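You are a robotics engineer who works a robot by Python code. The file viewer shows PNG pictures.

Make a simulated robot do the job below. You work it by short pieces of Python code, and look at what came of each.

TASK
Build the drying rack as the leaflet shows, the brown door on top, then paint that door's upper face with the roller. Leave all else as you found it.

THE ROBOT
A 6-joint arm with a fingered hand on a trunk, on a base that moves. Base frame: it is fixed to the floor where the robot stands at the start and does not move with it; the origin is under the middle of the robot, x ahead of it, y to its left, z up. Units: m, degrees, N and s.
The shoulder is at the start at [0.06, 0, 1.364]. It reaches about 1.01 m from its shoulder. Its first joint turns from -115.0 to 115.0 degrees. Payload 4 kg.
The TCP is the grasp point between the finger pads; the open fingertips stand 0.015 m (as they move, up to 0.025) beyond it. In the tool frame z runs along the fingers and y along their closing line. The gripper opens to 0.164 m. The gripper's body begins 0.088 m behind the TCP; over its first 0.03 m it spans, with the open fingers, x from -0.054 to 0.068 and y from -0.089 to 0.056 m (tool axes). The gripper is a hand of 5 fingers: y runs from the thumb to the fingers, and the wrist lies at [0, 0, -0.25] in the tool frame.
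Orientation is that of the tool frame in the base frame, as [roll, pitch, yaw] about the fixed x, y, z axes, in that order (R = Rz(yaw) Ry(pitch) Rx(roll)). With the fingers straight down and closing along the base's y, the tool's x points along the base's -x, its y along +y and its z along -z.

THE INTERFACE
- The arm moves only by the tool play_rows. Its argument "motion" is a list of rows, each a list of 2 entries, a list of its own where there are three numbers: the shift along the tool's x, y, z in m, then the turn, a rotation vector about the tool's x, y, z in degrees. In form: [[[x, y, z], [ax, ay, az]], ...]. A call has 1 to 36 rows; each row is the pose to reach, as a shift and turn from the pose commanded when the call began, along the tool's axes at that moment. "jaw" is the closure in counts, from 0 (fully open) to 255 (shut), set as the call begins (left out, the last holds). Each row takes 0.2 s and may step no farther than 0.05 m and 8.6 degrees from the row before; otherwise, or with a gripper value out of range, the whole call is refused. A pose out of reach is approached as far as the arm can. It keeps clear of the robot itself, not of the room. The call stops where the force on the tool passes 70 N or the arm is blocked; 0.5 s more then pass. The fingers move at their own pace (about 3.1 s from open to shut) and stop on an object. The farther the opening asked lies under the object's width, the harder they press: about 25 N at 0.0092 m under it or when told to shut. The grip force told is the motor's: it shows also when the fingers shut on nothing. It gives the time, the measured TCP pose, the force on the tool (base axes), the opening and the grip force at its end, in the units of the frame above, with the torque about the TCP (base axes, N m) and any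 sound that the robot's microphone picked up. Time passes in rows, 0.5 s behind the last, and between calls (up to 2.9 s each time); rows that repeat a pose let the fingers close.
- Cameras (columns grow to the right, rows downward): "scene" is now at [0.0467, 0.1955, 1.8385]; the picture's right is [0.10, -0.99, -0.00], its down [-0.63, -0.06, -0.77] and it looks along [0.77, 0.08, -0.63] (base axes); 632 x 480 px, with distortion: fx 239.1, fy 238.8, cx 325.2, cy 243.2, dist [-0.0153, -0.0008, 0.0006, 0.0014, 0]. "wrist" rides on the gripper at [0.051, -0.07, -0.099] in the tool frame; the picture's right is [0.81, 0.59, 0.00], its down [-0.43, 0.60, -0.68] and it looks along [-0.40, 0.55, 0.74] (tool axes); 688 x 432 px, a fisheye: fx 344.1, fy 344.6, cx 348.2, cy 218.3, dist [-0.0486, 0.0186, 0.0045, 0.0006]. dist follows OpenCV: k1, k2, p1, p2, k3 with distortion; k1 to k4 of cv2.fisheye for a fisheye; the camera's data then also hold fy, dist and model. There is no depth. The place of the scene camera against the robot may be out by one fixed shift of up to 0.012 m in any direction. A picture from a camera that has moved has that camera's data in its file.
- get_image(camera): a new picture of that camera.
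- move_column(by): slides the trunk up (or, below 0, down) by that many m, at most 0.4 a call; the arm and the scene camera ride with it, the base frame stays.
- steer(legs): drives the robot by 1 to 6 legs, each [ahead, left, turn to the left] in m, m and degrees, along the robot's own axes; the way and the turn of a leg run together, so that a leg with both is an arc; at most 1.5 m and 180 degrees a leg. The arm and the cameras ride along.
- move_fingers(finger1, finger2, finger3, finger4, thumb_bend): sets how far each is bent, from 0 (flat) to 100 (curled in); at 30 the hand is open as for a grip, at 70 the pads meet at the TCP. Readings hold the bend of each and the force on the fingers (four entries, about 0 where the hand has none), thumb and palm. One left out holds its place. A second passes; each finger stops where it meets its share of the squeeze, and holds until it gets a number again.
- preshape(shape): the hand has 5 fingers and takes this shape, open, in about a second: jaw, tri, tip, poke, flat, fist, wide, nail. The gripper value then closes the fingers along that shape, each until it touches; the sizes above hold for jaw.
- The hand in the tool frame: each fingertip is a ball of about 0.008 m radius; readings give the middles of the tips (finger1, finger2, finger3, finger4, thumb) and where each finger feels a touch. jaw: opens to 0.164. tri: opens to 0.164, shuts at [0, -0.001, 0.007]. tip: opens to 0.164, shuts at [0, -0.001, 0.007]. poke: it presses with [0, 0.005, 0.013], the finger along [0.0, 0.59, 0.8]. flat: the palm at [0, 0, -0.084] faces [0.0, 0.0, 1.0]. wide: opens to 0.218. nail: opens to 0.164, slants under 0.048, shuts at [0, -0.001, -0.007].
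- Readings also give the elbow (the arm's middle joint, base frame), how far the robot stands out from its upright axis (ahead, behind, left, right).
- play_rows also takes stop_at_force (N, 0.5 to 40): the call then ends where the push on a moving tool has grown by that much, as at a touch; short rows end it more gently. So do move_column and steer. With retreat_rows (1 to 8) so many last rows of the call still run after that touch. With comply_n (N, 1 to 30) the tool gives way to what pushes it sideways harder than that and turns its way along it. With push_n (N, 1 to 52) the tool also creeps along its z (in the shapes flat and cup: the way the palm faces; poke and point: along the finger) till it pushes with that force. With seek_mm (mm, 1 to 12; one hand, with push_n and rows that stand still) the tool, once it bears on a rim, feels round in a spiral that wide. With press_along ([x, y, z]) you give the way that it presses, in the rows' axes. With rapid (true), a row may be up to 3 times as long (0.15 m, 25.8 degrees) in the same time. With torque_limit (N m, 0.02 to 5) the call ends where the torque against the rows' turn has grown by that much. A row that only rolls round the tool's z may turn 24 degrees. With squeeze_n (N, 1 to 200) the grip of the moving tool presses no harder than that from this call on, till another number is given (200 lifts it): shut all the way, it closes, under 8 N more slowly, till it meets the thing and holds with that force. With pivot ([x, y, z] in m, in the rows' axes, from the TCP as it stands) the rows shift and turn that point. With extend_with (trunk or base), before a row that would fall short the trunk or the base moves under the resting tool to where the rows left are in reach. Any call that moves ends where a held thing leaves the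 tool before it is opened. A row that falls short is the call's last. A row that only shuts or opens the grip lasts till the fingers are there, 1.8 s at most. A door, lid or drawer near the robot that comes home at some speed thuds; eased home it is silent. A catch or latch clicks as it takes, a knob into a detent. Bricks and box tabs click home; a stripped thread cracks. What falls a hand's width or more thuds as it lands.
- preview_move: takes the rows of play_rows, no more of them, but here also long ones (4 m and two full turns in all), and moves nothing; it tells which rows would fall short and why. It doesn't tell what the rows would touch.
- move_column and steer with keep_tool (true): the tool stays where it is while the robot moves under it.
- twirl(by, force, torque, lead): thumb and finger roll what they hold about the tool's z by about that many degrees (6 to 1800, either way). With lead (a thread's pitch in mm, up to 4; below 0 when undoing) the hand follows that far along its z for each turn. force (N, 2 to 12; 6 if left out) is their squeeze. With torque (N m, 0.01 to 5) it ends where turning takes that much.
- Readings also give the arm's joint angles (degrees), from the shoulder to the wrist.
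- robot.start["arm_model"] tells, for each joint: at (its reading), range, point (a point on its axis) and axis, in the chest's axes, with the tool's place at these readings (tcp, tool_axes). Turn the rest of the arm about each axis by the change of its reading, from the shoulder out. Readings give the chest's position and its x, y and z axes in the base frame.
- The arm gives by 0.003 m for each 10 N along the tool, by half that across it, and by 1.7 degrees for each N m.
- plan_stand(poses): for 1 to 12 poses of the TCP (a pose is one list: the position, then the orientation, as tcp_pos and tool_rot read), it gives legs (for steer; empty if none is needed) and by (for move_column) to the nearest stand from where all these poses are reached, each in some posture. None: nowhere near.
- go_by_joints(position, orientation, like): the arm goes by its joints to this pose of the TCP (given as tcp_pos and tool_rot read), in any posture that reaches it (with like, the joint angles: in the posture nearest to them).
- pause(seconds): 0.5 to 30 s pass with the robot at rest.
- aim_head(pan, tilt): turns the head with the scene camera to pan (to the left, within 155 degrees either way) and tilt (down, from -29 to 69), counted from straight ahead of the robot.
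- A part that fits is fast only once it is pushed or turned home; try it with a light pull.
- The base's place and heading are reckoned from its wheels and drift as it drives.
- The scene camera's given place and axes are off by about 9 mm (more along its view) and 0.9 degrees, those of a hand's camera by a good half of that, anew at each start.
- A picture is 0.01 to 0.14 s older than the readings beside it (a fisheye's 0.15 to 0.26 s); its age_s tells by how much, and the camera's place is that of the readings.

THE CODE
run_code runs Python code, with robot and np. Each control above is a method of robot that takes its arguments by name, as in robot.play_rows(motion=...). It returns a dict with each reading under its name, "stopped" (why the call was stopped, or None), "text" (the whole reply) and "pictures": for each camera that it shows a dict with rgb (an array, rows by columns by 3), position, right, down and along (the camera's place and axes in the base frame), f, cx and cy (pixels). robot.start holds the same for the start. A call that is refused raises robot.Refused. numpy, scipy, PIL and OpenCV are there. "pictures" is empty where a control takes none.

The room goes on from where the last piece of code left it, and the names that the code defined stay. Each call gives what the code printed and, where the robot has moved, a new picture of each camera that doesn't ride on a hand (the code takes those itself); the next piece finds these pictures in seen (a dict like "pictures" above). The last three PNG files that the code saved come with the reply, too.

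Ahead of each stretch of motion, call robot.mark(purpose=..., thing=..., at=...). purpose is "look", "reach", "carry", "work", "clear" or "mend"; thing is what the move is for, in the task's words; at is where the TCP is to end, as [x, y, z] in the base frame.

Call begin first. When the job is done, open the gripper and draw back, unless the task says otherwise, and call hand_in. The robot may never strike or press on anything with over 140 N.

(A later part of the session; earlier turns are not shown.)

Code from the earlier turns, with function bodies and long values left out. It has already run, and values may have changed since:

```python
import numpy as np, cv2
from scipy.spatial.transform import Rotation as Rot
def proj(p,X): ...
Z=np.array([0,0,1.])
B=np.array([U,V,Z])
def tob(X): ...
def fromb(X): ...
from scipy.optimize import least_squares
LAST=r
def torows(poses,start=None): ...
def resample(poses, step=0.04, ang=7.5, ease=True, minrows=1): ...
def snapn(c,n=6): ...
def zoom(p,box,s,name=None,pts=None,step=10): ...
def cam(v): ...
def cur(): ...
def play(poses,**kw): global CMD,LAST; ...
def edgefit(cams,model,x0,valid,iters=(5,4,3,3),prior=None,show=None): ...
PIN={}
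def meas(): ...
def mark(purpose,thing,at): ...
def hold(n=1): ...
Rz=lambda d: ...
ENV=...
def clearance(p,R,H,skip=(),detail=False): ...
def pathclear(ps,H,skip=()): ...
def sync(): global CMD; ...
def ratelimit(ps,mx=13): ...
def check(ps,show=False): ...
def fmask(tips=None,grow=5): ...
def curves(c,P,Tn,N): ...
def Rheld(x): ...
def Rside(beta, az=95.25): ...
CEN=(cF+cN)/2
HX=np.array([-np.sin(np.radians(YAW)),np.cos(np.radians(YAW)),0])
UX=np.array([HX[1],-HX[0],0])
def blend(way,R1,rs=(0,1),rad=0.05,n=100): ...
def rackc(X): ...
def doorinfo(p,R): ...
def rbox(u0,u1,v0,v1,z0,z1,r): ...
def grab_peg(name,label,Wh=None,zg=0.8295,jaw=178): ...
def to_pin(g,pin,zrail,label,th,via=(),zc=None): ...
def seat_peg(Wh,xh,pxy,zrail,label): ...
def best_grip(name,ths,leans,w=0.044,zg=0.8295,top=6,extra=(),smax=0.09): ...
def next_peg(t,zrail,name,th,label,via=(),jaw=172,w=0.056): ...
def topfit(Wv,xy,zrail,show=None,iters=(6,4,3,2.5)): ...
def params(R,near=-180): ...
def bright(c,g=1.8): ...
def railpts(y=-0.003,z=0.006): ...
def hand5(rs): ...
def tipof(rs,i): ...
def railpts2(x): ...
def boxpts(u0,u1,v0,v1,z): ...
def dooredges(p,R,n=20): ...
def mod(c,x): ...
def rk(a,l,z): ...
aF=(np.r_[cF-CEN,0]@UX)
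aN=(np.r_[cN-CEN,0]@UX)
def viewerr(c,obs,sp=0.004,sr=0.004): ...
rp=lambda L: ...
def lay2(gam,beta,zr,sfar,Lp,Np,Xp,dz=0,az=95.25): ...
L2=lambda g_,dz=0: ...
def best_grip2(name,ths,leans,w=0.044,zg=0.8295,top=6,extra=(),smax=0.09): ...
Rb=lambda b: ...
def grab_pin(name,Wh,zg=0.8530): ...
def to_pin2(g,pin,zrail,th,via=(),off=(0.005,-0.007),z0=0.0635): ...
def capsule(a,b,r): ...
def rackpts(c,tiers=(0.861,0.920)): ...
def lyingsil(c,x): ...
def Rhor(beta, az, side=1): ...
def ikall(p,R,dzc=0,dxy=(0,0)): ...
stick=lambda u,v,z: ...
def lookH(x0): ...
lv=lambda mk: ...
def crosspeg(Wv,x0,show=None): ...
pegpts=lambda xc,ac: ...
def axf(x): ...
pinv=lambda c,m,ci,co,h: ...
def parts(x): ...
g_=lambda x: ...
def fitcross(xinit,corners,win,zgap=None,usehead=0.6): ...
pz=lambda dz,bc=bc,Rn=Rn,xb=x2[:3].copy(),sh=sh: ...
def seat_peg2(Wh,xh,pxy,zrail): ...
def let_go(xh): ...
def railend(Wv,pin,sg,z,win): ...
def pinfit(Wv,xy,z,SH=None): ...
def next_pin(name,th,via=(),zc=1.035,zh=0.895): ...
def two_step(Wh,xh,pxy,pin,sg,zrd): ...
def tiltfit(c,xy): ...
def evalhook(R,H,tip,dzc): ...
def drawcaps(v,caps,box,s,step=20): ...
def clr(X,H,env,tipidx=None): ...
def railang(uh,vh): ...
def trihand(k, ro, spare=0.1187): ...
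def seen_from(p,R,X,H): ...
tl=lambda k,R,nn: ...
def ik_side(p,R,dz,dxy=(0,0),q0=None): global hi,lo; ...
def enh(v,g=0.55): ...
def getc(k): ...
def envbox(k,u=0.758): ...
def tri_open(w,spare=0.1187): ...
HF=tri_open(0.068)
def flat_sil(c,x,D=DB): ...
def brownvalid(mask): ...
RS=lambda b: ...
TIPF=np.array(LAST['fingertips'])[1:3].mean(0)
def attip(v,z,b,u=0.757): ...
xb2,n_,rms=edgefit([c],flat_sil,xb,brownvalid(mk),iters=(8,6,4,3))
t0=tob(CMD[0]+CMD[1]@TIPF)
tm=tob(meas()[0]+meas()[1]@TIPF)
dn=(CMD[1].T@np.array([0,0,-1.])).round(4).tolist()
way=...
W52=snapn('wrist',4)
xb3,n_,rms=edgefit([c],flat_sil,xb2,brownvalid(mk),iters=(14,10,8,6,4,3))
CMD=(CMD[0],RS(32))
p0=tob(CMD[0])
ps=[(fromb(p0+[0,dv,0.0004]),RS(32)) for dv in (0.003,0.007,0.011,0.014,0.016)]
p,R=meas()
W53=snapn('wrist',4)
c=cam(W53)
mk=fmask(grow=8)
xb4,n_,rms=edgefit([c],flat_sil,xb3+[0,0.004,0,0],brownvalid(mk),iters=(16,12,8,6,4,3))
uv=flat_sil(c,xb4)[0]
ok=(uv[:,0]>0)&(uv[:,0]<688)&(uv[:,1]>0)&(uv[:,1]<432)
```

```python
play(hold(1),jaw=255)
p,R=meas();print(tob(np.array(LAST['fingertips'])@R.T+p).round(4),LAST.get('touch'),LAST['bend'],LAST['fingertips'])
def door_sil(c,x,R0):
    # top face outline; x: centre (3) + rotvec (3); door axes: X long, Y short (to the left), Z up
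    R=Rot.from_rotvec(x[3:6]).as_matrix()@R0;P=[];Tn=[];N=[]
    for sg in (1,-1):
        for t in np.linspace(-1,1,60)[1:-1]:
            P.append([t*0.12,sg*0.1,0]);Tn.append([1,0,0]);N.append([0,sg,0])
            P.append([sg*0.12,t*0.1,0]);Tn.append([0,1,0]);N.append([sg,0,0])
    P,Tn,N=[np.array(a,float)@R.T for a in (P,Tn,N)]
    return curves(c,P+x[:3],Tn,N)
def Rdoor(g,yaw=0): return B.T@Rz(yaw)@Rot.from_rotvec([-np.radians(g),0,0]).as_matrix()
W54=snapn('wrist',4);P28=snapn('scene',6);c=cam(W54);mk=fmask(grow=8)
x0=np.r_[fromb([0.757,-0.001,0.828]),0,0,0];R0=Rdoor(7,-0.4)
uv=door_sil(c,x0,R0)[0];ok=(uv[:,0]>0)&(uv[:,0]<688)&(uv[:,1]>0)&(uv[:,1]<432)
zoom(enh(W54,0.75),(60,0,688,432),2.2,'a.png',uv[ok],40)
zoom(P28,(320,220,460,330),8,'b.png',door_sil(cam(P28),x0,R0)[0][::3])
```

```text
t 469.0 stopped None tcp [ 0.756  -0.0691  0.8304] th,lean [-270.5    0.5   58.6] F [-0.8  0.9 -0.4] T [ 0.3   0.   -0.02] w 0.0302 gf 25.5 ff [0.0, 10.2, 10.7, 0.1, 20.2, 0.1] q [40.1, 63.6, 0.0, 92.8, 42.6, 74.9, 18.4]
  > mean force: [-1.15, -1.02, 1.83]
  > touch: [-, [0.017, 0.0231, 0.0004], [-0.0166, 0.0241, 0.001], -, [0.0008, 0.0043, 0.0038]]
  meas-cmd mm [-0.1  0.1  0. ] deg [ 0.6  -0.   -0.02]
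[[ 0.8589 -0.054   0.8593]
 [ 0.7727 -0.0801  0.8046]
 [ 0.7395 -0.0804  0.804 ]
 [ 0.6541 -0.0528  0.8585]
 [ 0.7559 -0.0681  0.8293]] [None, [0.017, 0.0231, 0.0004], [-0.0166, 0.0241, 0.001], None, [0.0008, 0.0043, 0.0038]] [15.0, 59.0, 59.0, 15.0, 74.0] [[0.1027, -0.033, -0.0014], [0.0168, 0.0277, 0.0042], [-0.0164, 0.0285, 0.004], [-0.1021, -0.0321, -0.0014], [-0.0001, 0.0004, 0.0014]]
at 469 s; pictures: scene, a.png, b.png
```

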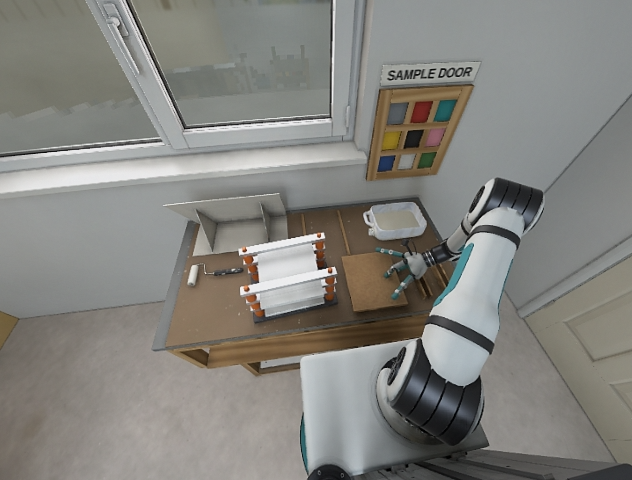

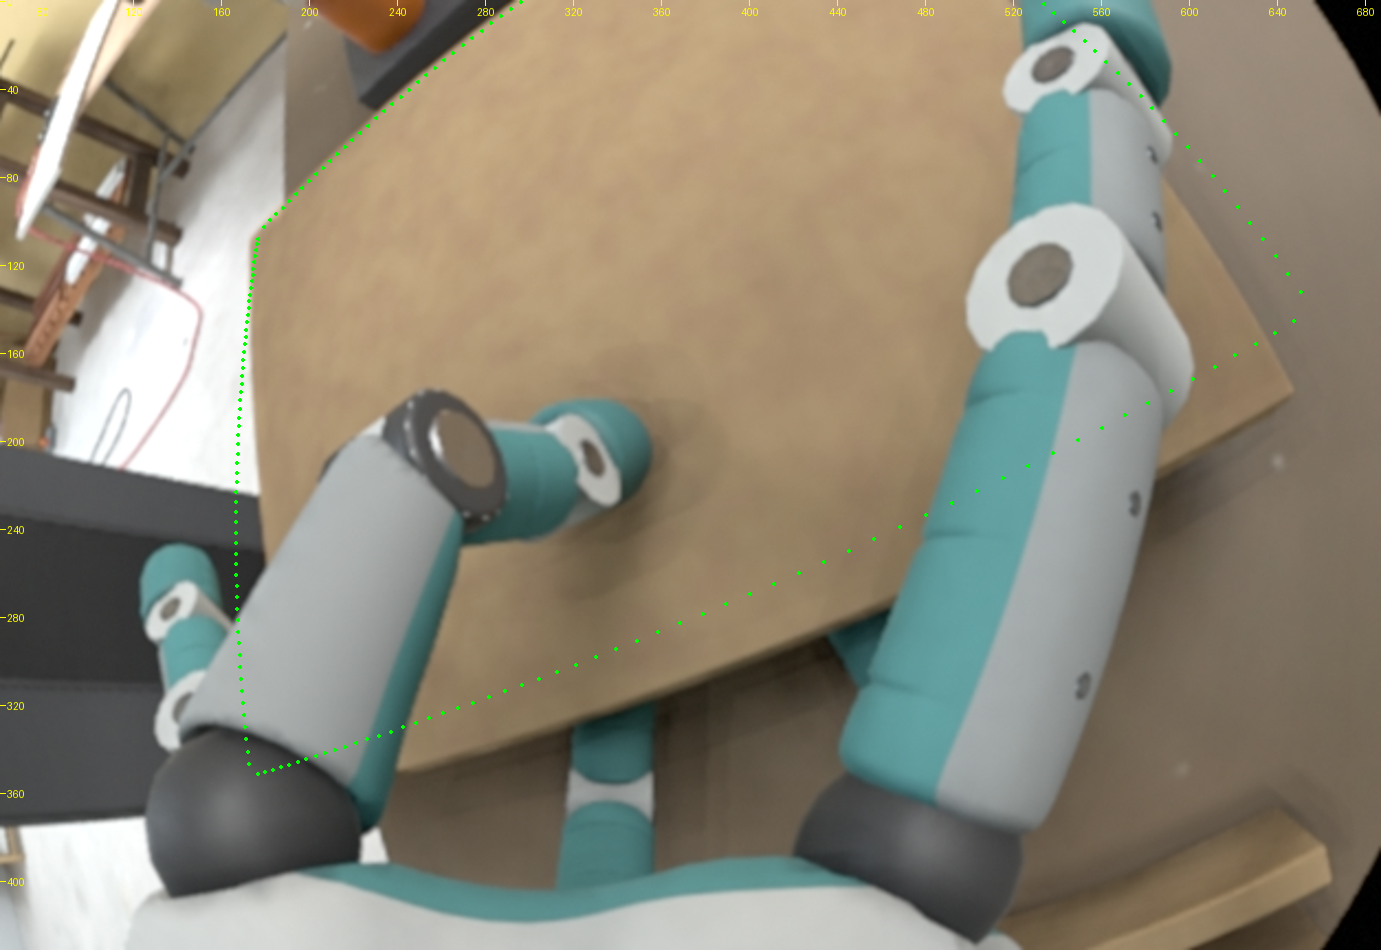

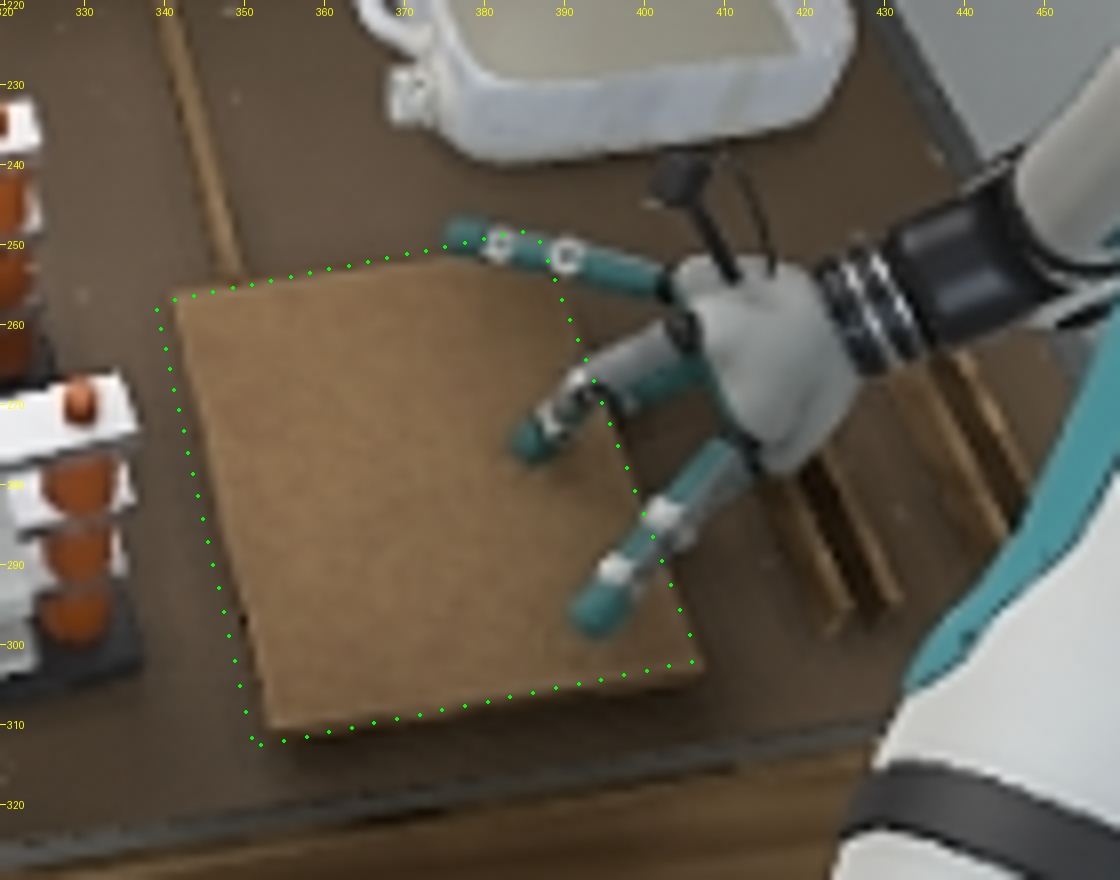

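```python
def fitdoor(views,x0,R0,iters=(12,8,6,4,3),sp=0.02,sr=0.15,masks=None):
    cs=[cam(v) if 'model' in v and not v.get('_adj') else v for v in views];mk=fmask(grow=8)
    x,n_,rms=edgefit(cs,lambda c,x:door_sil(c,x,R0),x0,brownvalid(mk),iters=iters,prior=lambda x:np.r_[(x[:3]-x0[:3])/sp,x[3:]/sr])
    R=Rot.from_rotvec(x[3:6]).as_matrix()@R0;Rb=B@R
    print('door centre',tob(x[:3]).round(4),'gam',round(np.degrees(np.arctan2(-Rb[2,1],Rb[2,2])),1),'yaw',round(np.degrees(np.arctan2(Rb[1,0],Rb[0,0])),2),'roll',round(np.degrees(np.arcsin(Rb[2,0])),2),n_,round(rms,2))
    return x[:3],R
pd,Rd=fitdoor([W54],np.r_[fromb([0.757,-0.0055,0.8215]),0,0,0],Rdoor(1,-0.4))
PTB=np.array([0,0.0142,0.0028]);pm,Rm=meas();Pn=pm+Rm@PTB;print('pinch in door',Rd.T@(Pn-pd),tob(Pn))
LP=0.1-(Rd.T@(Pn-pd))[1];print(LP)
dm=meas()[0]-cur()[0]
def arcP(g,s=0.04,v0=0.0945,zb=0.7885,zu=0.8065):
    g_=np.radians(g);gt=np.arcsin((zu-zb)/s)
    if g_<gt: E=np.array([v0-s+s*np.cos(g_),zu-s*np.sin(g_)])
    else: E=np.array([v0-s+s*np.cos(gt),zb])
    return np.r_[0.756,E+LP*np.array([-np.cos(g_),np.sin(g_)])+0.0075*np.array([np.sin(g_),np.cos(g_)])]
bet=lambda g:np.interp(g,[0,12,24,78],[32,32,35,72])
gs=[3.5,7.5,12,17,22,27,32,37,42,47,52,57,62,67,71.5,75,77]
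psA=[(fromb(arcP(g))-RS(bet(g))@PTB-dm,RS(bet(g))) for g in gs]
print(arcP(1).round(4),arcP(77).round(4));check(psA)
Hd=hand5([0.09,0.033,0.033,0.09,0.008]);pathclear(psA[2:],Hd,('brown',))
def lay3(gam,beta,sfar=0.1,dz=0,Xp=0.0,az=95.25,zr=0.9825):
    g_=np.radians(gam);P=np.r_[CEN,zr+dz]+HX*sfar+LP*(-np.cos(g_)*HX+np.sin(g_)*Z)+0.0075*(np.sin(g_)*HX+np.cos(g_)*Z)+Xp*UX
    R=Rside(beta,az);return fromb(P)-R@PTB,R
for g,b,dz in ((78,72,0.05),(78,72,0),(50,48,0),(25,33,0),(0,24,0)):
    p,R=lay3(g,b,dz=dz);print(g,tob(p).round(3),ik_side(p,R,0),clearance(p,R,Hd,(),True)[:2])
p,R=psA[-1];print(ik_side(p+[0,0,0.25],R,0))
```

```text
door centre [ 0.7562 -0.0075  0.8209] gam 0.0 yaw -0.5 roll 0.58 65 0.13
pinch in door [ 0.0004 -0.0666 -0.0042] [ 0.756  -0.0741  0.8168]
0.16664388241868278
[ 0.756  -0.072   0.8162] [0.756  0.06   0.9526]
rows 17 ik err 0.0 q min [10. 20.  0. 93. 29. 40. 19.] max [ 40.  64.   0. 127.  43.  75.  57.] max step 5.0
clearance 0 [('bench', 0.0331, 1), ('slat1', 0.0393, 1), ('slat2', 0.056, 5), ('slat3', 0.0969, 7)]
78 [0.772 0.387 1.204] [-19, 3, 107, 19, 67, 96] [('t3FL', 0.2043, 1), ('t3NL', 0.2046, 2)]
78 [0.772 0.387 1.154] [-19, 6, 112, 20, 60, 93] [('t3FL', 0.1547, 0), ('t3NL', 0.1548, 3)]
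50 [0.779 0.309 1.127] [3, 11, 118, 46, 67, 57] [('railF3', 0.1231, 1), ('railN3', 0.1231, 2)]
25 [0.783 0.259 1.073] [14, 25, 117, 55, 76, 37] [('t3FR', 0.0604, 1), ('t3NR', 0.0608, 2)]
0 [0.785 0.238 1.004] [19, 40, 112, 58, 80, 26] [('railF3', 0.0125, 1), ('railN3', 0.0125, 2)]
[23, 1, 109, 18, 78, 62]
at 469 s; pictures: none, as the robot has not moved
```

```python
mark('carry','brown door',tob(lay3(0,26)[0]))
play(psA[:8])
print(LAST.get('touch'),LAST['fingertips'])
W55=snapn('wrist',3);P29=snapn('scene',4)
g=gs[7];g_=np.radians(g);Pp=arcP(g);ctr=Pp+(LP-0.1)*np.array([0,np.cos(g_),-np.sin(g_)])+0.0075*np.array([0,np.sin(g_),np.cos(g_)])
pd,Rd=fitdoor([W55],np.r_[fromb(ctr),0,0,0],Rdoor(g,-0.5),iters=(20,16,12,8,6,4,3))
pm,Rm=meas();print('pinch in door',Rd.T@(pm+Rm@PTB-pd))
uv=door_sil(cam(W55),np.r_[pd,0,0,0],Rd)[0];ok=(uv[:,0]>0)&(uv[:,0]<688)&(uv[:,1]>0)&(uv[:,1]<432)
zoom(enh(W55,0.75),(0,0,688,432),2,'a.png',uv[ok],40)
zoom(P29,(300,200,460,330),7,'b.png',door_sil(cam(P29),np.r_[pd,0,0,0],Rd)[0][::3])
```

```text
t 471.1 stopped None tcp [ 0.7559 -0.029   0.906 ] th,lean [-270.5    0.6   46. ] F [-0.1 -1.2 -3. ] T [-0.06  0.01 -0.03] w 0.0279 gf 25.0 ff [0.1, 10.3, 9.9, 0.1, 17.6, 0.0] q [33.7, 43.4, 0.0, 110.0, 42.1, 63.6, 24.2]
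  > touch: [-, [0.0161, 0.0189, 0.003], [-0.0167, 0.0173, 0.0029], -, [0.0005, 0.0031, 0.0039]]
  meas-cmd mm [-0.2  1.6 -0.9] deg [-0.09 -0.2  -0.12]
[None, [0.0161, 0.0189, 0.003], [-0.0167, 0.0173, 0.0029], None, [0.0005, 0.0031, 0.0039]] [[0.0888, -0.0291, 0.005], [0.0169, 0.024, 0.0033], [-0.0171, 0.0226, 0.0036], [-0.0881, -0.03, 0.005], [0.0001, -0.0018, 0.0028]]
door centre [0.7568 0.0216 0.8575] gam 38.4 yaw -1.57 roll 0.26 88 0.08
pinch in door [ 0.0009 -0.0684 -0.0078]
at 471 s; pictures: scene, a.png, b.png
```

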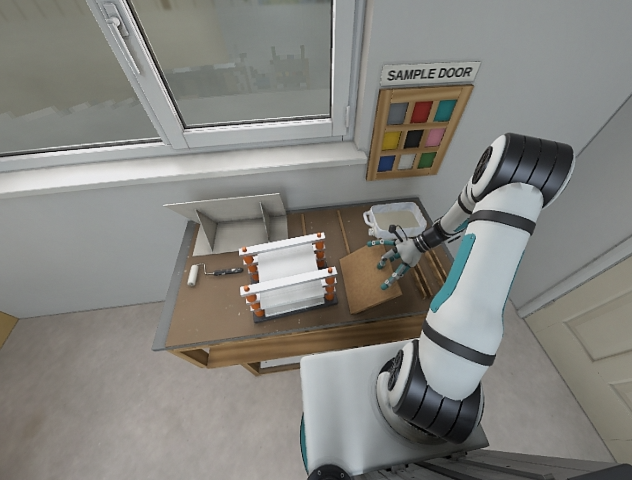

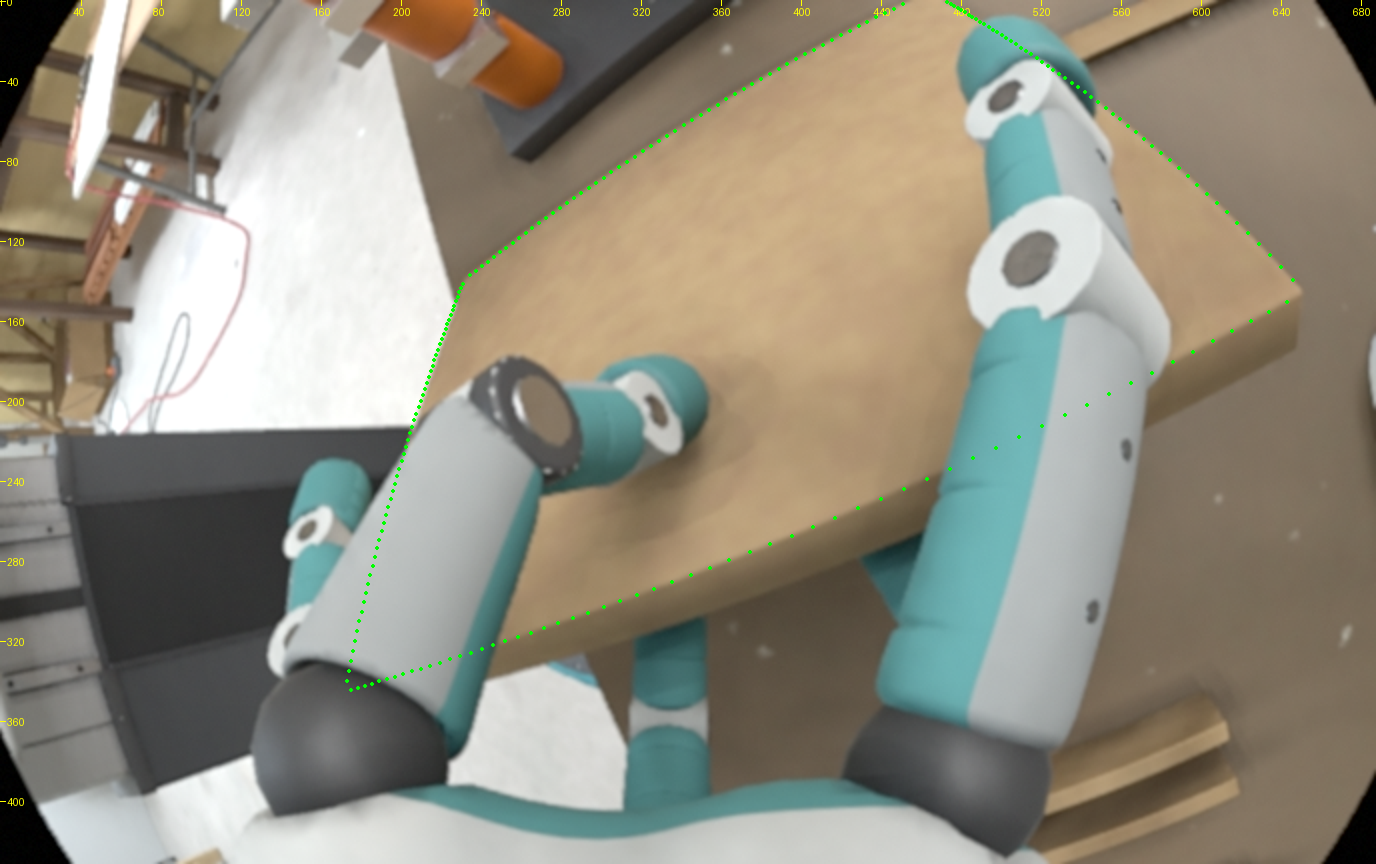

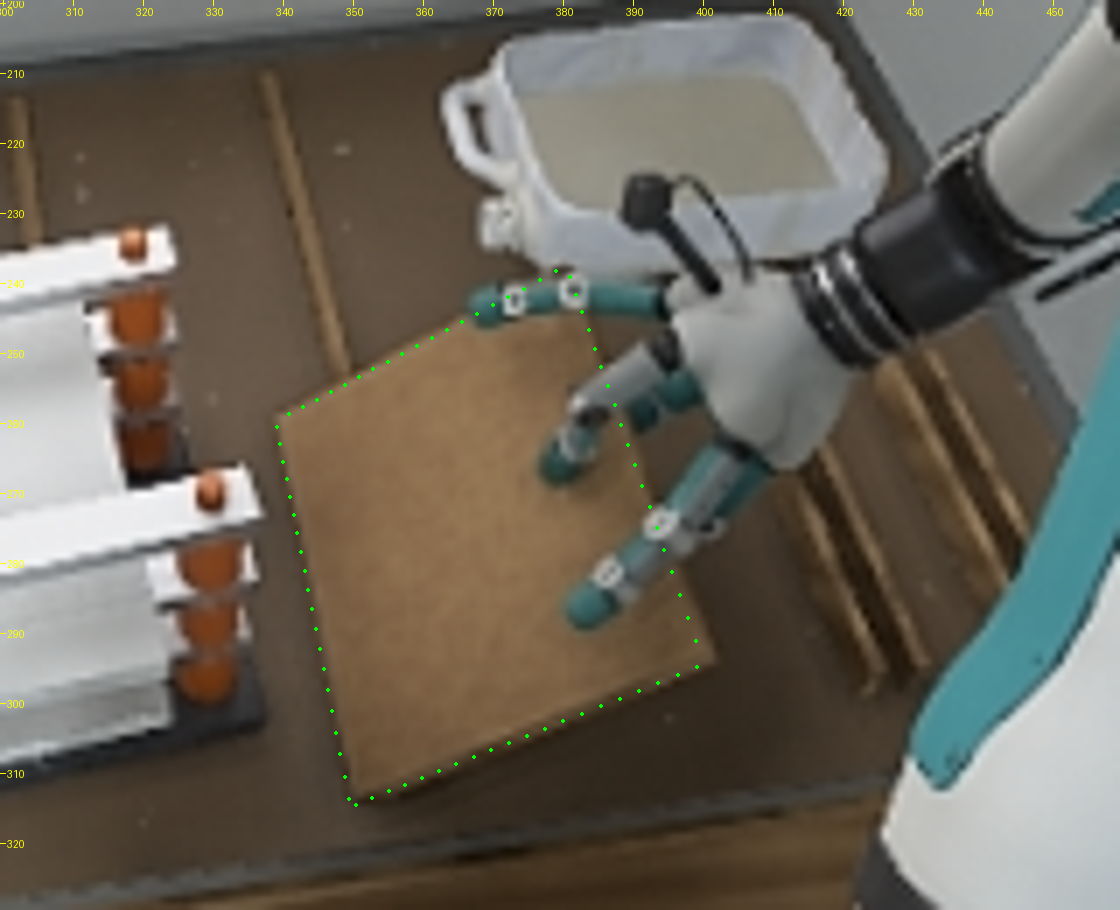

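```python
pl,Rl=psA[-1]
up=[(pl+[0,0,dz]+fromb([0,-dv,0]),Rl) for dz,dv in ((0.006,0),(0.018,0.001),(0.03,0.002))]
play(psA[8:-1]+[((psA[-1][0]+up[0][0])/2,Rl)]+up[1:])
print(LAST.get('touch'),LAST['fingertips'])
W56=snapn('wrist',3);P30=snapn('scene',4)
g=78;g_=np.radians(g);pm,Rm=meas();Pp=tob(pm+Rm@PTB);ctr=Pp+(0.068)*np.array([0,np.cos(g_),-np.sin(g_)])+0.0075*np.array([0,np.sin(g_),np.cos(g_)])
pd,Rd=fitdoor([W56],np.r_[fromb(ctr),0,0,0],Rdoor(g,-1),iters=(20,16,12,8,6,4,3))
print('pinch in door',Rd.T@(pm+Rm@PTB-pd))
uv=door_sil(cam(W56),np.r_[pd,0,0,0],Rd)[0];ok=(uv[:,0]>0)&(uv[:,0]<688)&(uv[:,1]>0)&(uv[:,1]<432)
zoom(enh(W56,0.75),(0,0,688,432),2,'a.png',uv[ok],40)
zoom(P30,(300,200,460,330),7,'b.png',door_sil(cam(P30),np.r_[pd,0,0,0],Rd)[0][::3])
```

```text
t 474.4 stopped None tcp [0.7559 0.0709 0.989 ] th,lean [-270.7    0.1   18.8] F [-0.2 -0.1 -5.3] T [-0.04  0.02  0.03] w 0.0273 gf 25.1 ff [0.0, 11.3, 11.0, 0.0, 20.8, 0.1] q [10.0, 15.9, 0.0, 126.6, 27.2, 44.2, 59.4]
  > touch: [-, [0.019, 0.018, 0.0036], [-0.0198, 0.0183, 0.004], -, [0.0, 0.0031, 0.0031]]
  meas-cmd mm [-0.3  0.4 -0.8] deg [ 0.12  0.1  -0.22]
[None, [0.019, 0.018, 0.0036], [-0.0198, 0.0183, 0.004], None, [0.0, 0.0031, 0.0031]] [[0.0888, -0.0291, 0.005], [0.0182, 0.023, 0.0032], [-0.0201, 0.0233, 0.0039], [-0.0895, -0.0281, 0.0053], [0.0001, -0.0018, 0.0028]]
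door centre [0.7639 0.0816 0.9207] gam 76.4 yaw -3.47 roll 2.8 63 0.13
pinch in door [-0.0037 -0.0652 -0.0086]
at 474 s; pictures: scene, a.png, b.png
```

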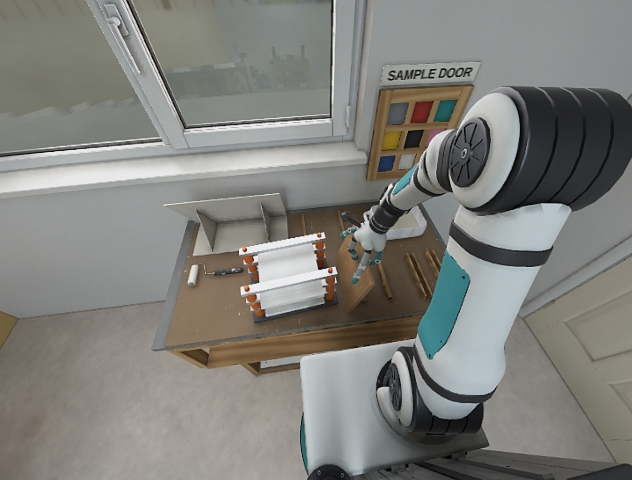

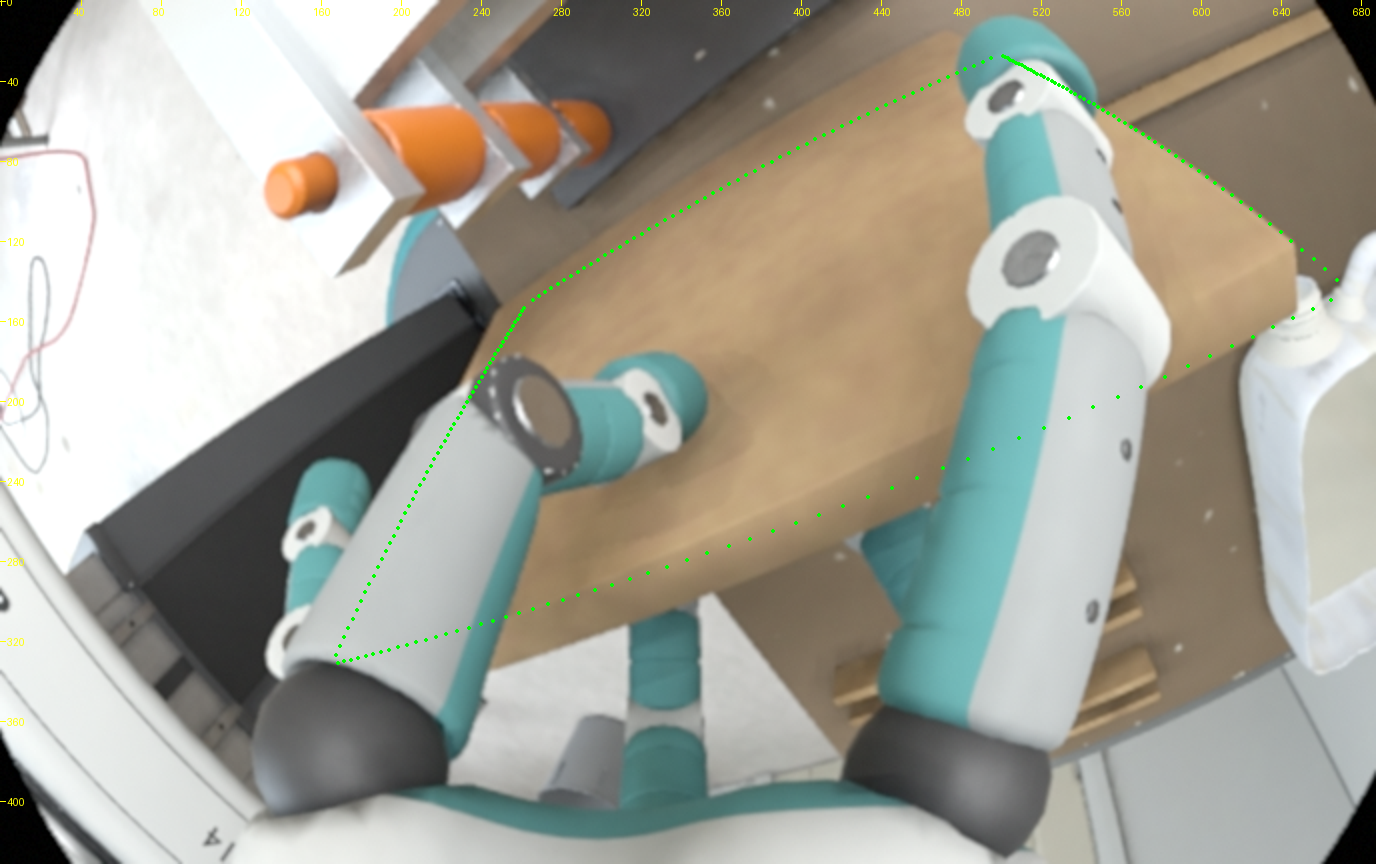

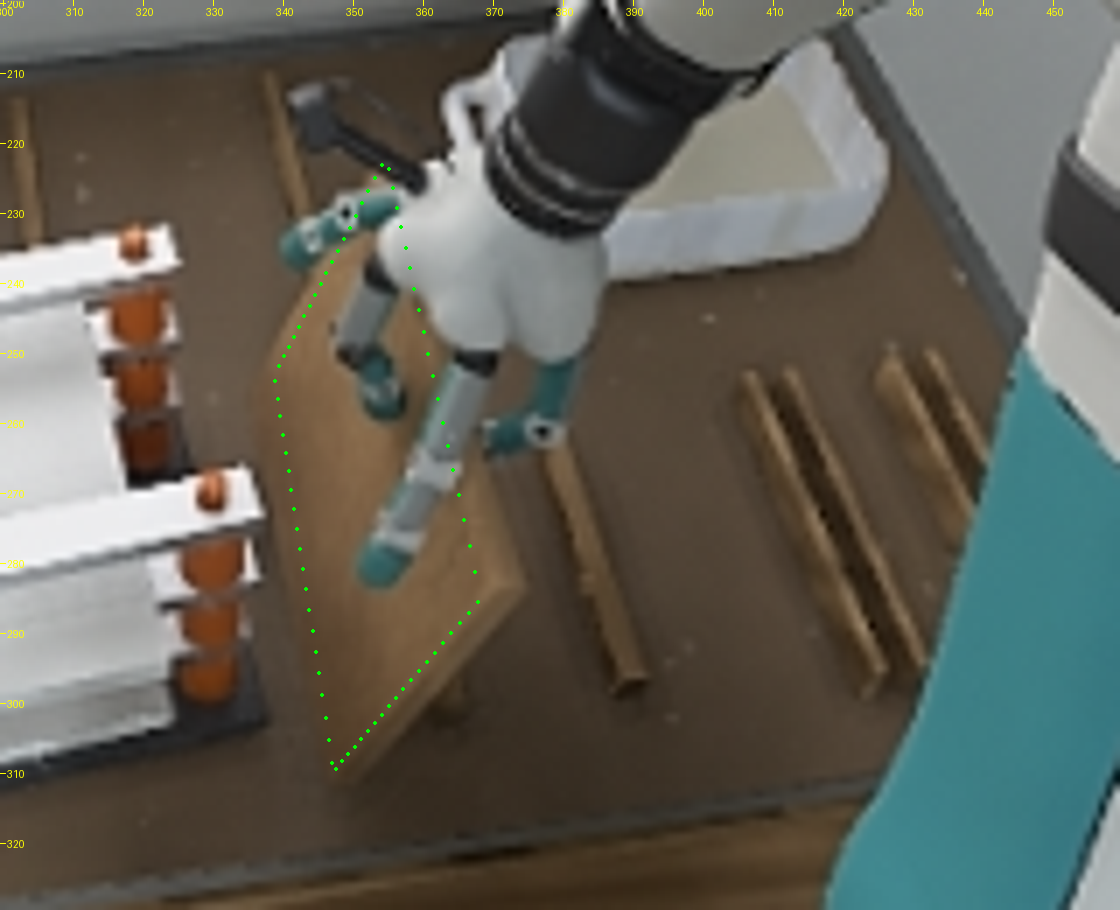

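```python
def pnpdoor(c,obs,p0,R0,lines=()):
    def f(x):
        R=Rot.from_rotvec(x[3:]).as_matrix()@R0
        r=[proj(c_,x[:3]+R@(np.array(s)*[0.12,0.1,0.015]))[0]-uv for c_,s,uv in obs]
        return np.concatenate(r+[(x[:3]-p0)/0.02,x[3:]/0.2])
    s=least_squares(f,np.r_[p0,0,0,0],x_scale=1e-3);print(s.fun[:-6].round(1));return s.x[:3],Rot.from_rotvec(s.x[3:]).as_matrix()@R0
c=cam(W56)
pd,Rd=pnpdoor(c,[(c,(1,1,0),(473,15.5)),(c,(-1,1,0),(250,153)),(c,(1,-1,0),(647.5,122)),(c,(1,-1,-1),(648,158))],fromb(ctr),Rdoor(74,-1))
pd,Rd=fitdoor([W56],np.r_[pd,0,0,0],Rd,iters=(4,3,3))
pm,Rm=meas();print('pinch in door',Rd.T@(pm+Rm@PTB-pd))
uv=door_sil(cam(W56),np.r_[pd,0,0,0],Rd)[0];ok=(uv[:,0]>0)&(uv[:,0]<688)&(uv[:,1]>0)&(uv[:,1]<432)
zoom(enh(W56,0.75),(0,0,688,432),2,'a.png',uv[ok],40)
zoom(P30,(300,200,460,330),7,'b.png',door_sil(cam(P30),np.r_[pd,0,0,0],Rd)[0][::3])
```

```text
[ 0.9 -0.4 -0.6  0.4 -0.7  0.6  0.5 -0.7]
door centre [0.7551 0.088  0.9191] gam 73.2 yaw -0.37 roll 0.68 81 0.1
pinch in door [ 0.0016 -0.0686 -0.0102]
at 474 s; pictures: a.png, b.png
```

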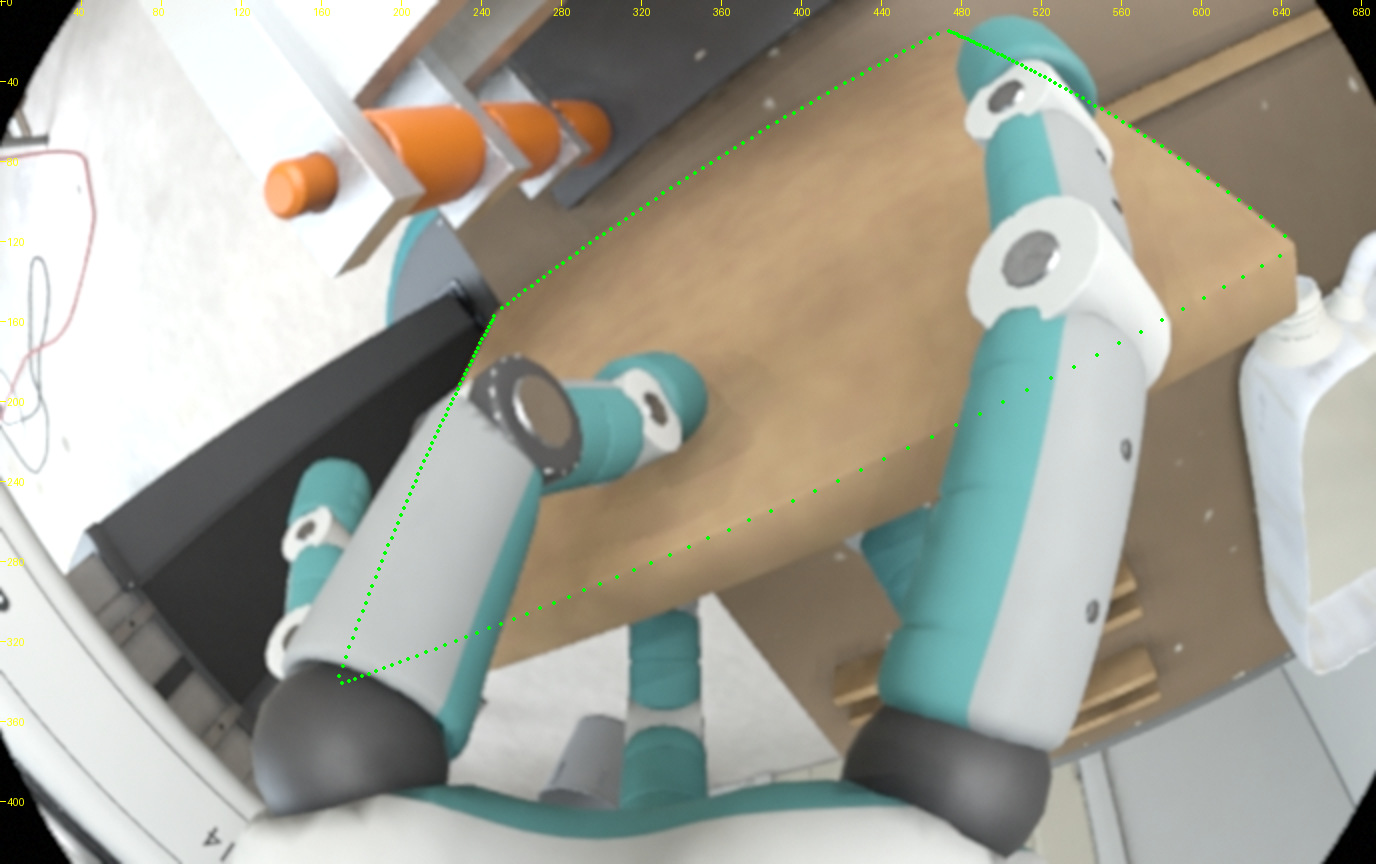

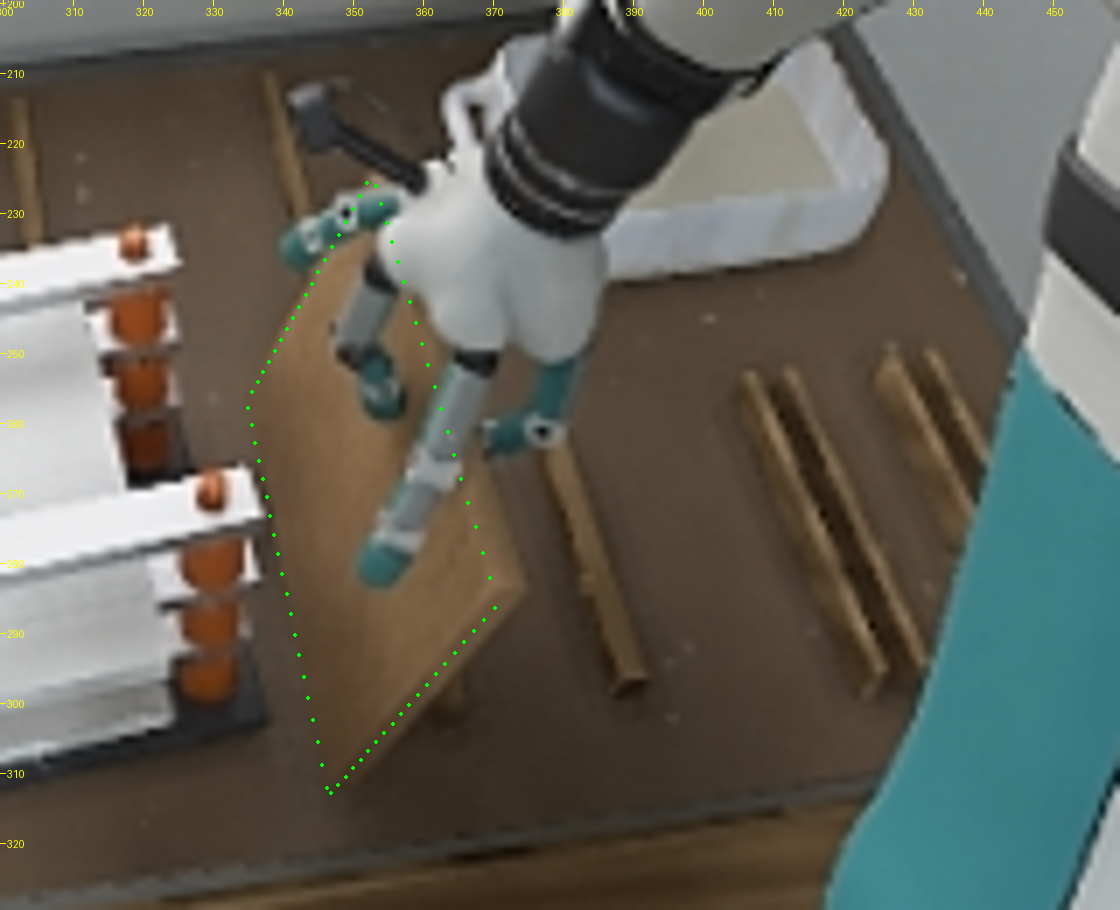

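```python
DP=np.array([Rm.T@(pd+Rd@np.array([a,b,c_])-pm) for a in np.linspace(-0.12,0.12,13) for b in np.linspace(-0.1,0.1,11) for c_ in (0,-0.015)]);DP=np.c_[DP,np.zeros(len(DP)),np.full(len(DP),9)]
ENV.pop('brown',None)
PTB=np.array([0,0.011,0.003]);q_=Rd.T@(pm+Rm@PTB-pd);print(q_);LP=0.1-q_[1]
ph_,Rh_=lay3(74,71,dz=0.022,Xp=q_[0]);hov=tob(ph_);print(hov)
p0=tob(cur()[0])
d=blend([p0+[0,-0.015,0.10],[0.757,0.06,1.205],[hov[0],hov[1]-0.01,1.20],hov],Rh_,rs=(0.35,0.9),rad=0.055,n=200)
ps=ratelimit(resample(d,step=0.03));e=check(ps)
print([round(clearance(p,R,DP),3) for p,R in ps]);cl=pathclear(ps[:-1],DP);pathclear(ps,Hd)
print(robot.preview_move(motion=torows(ps))['text'][:60])
```

```text
[ 0.0016 -0.0685 -0.007 ]
[0.7747 0.3716 1.1749]
rows 19 ik err 0.0 q min [-28.  -3.   0. 103.  20.  44.  59.] max [ 12.  16.   0. 126.  27.  72. 103.] max step 4.0
[np.float64(0.032), np.float64(0.036), np.float64(0.04), np.float64(0.041), np.float64(0.043), np.float64(0.041), np.float64(0.048), np.float64(0.048), np.float64(0.042), np.float64(0.04), np.float64(0.048), np.float64(0.053), np.float64(0.052), np.float64(0.052), np.float64(0.051), np.float64(0.05), np.float64(0.046), np.float64(0.027), np.float64(0.017)]
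clearance 17 [('t3NL', 0.0275, 9), ('t3FL', 0.029, 9), ('railN3', 0.0344, 9), ('railF3', 0.0363, 9)]
clearance 0 [('railN3', 0.0556, 3), ('railF3', 0.0605, 0), ('t3NR', 0.0677, 3), ('t3FR', 0.0734, 0)]
every row is in reach
fingertips at the last pose, as now be
at 474 s; pictures: scene
```

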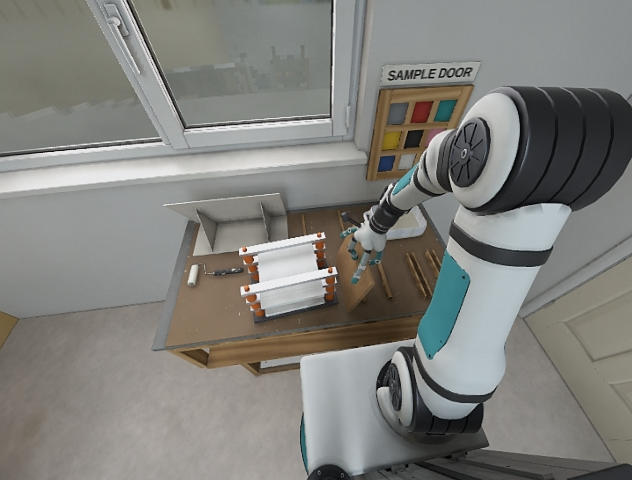

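```python
DT=(Rm.T@(pd-pm),Rm.T@Rd)
play(ps)
print(LAST.get('touch'),LAST['fingertips'])
W57=snapn('wrist',3);P31=snapn('scene',6);pm,Rm=meas()
pd,Rd=fitdoor([W57],np.r_[pm+Rm@DT[0],0,0,0],Rm@DT[1],iters=(8,6,4,3,3))
print('pinch in door',Rd.T@(pm+Rm@PTB-pd),'lower corners',rackc(np.array([pd+Rd@np.array([s*0.12,0.1,-0.015]) for s in (1,-1)])))
c=cam(W57);uv=door_sil(c,np.r_[pd,0,0,0],Rd)[0];ok=(uv[:,0]>0)&(uv[:,0]<688)&(uv[:,1]>0)&(uv[:,1]<432)
RK=np.array([rk(a+da,l,0.979) for a in (aF,aN) for da in (-0.0141,0.0141) for l in (-0.15,0.15)]+[fromb(np.r_[PIN[k],0.993]) for k in PIN])
zoom(enh(W57,0.85),(0,0,688,432),2,'a.png',np.r_[uv[ok][::2],proj(c,RK)],40)
zoom(P31,(210,190,360,330),7,'b.png',np.r_[door_sil(cam(P31),np.r_[pd,0,0,0],Rd)[0][::3],proj(cam(P31),RK)])
```

```text
t 478.8 stopped None tcp [0.7758 0.3714 1.1746] th,lean [-264.8   -1.7   18.9] F [-0.2  0.1 -5.2] T [-0.08  0.04  0.  ] w 0.0281 gf 25.2 ff [0.0, 11.3, 11.5, 0.0, 21.2, 0.0] q [-28.0, 10.0, 0.0, 103.3, 20.3, 60.7, 103.3]
  > touch: [-, [0.0195, 0.0184, 0.0043], [-0.0197, 0.0188, 0.0052], -, [0.0003, 0.0044, 0.0032]]
  meas-cmd mm [ 1.1 -0.3 -0.3] deg [-0.   -0.   -0.01]
[None, [0.0195, 0.0184, 0.0043], [-0.0197, 0.0188, 0.0052], None, [0.0003, 0.0044, 0.0032]] [[0.0888, -0.0291, 0.005], [0.0208, 0.0241, 0.004], [-0.0199, 0.0243, 0.0049], [-0.0895, -0.0281, 0.0053], [0.0001, -0.0006, 0.0026]]
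door centre [0.7705 0.3919 1.1057] gam 71.5 yaw 5.61 roll 0.58 85 0.1
pinch in door [ 0.0038 -0.0688 -0.009 ] lower corners [[ 0.1202  0.1091  1.0074]
 [-0.1197  0.1076  1.0049]]
at 479 s; pictures: scene, a.png, b.png
```

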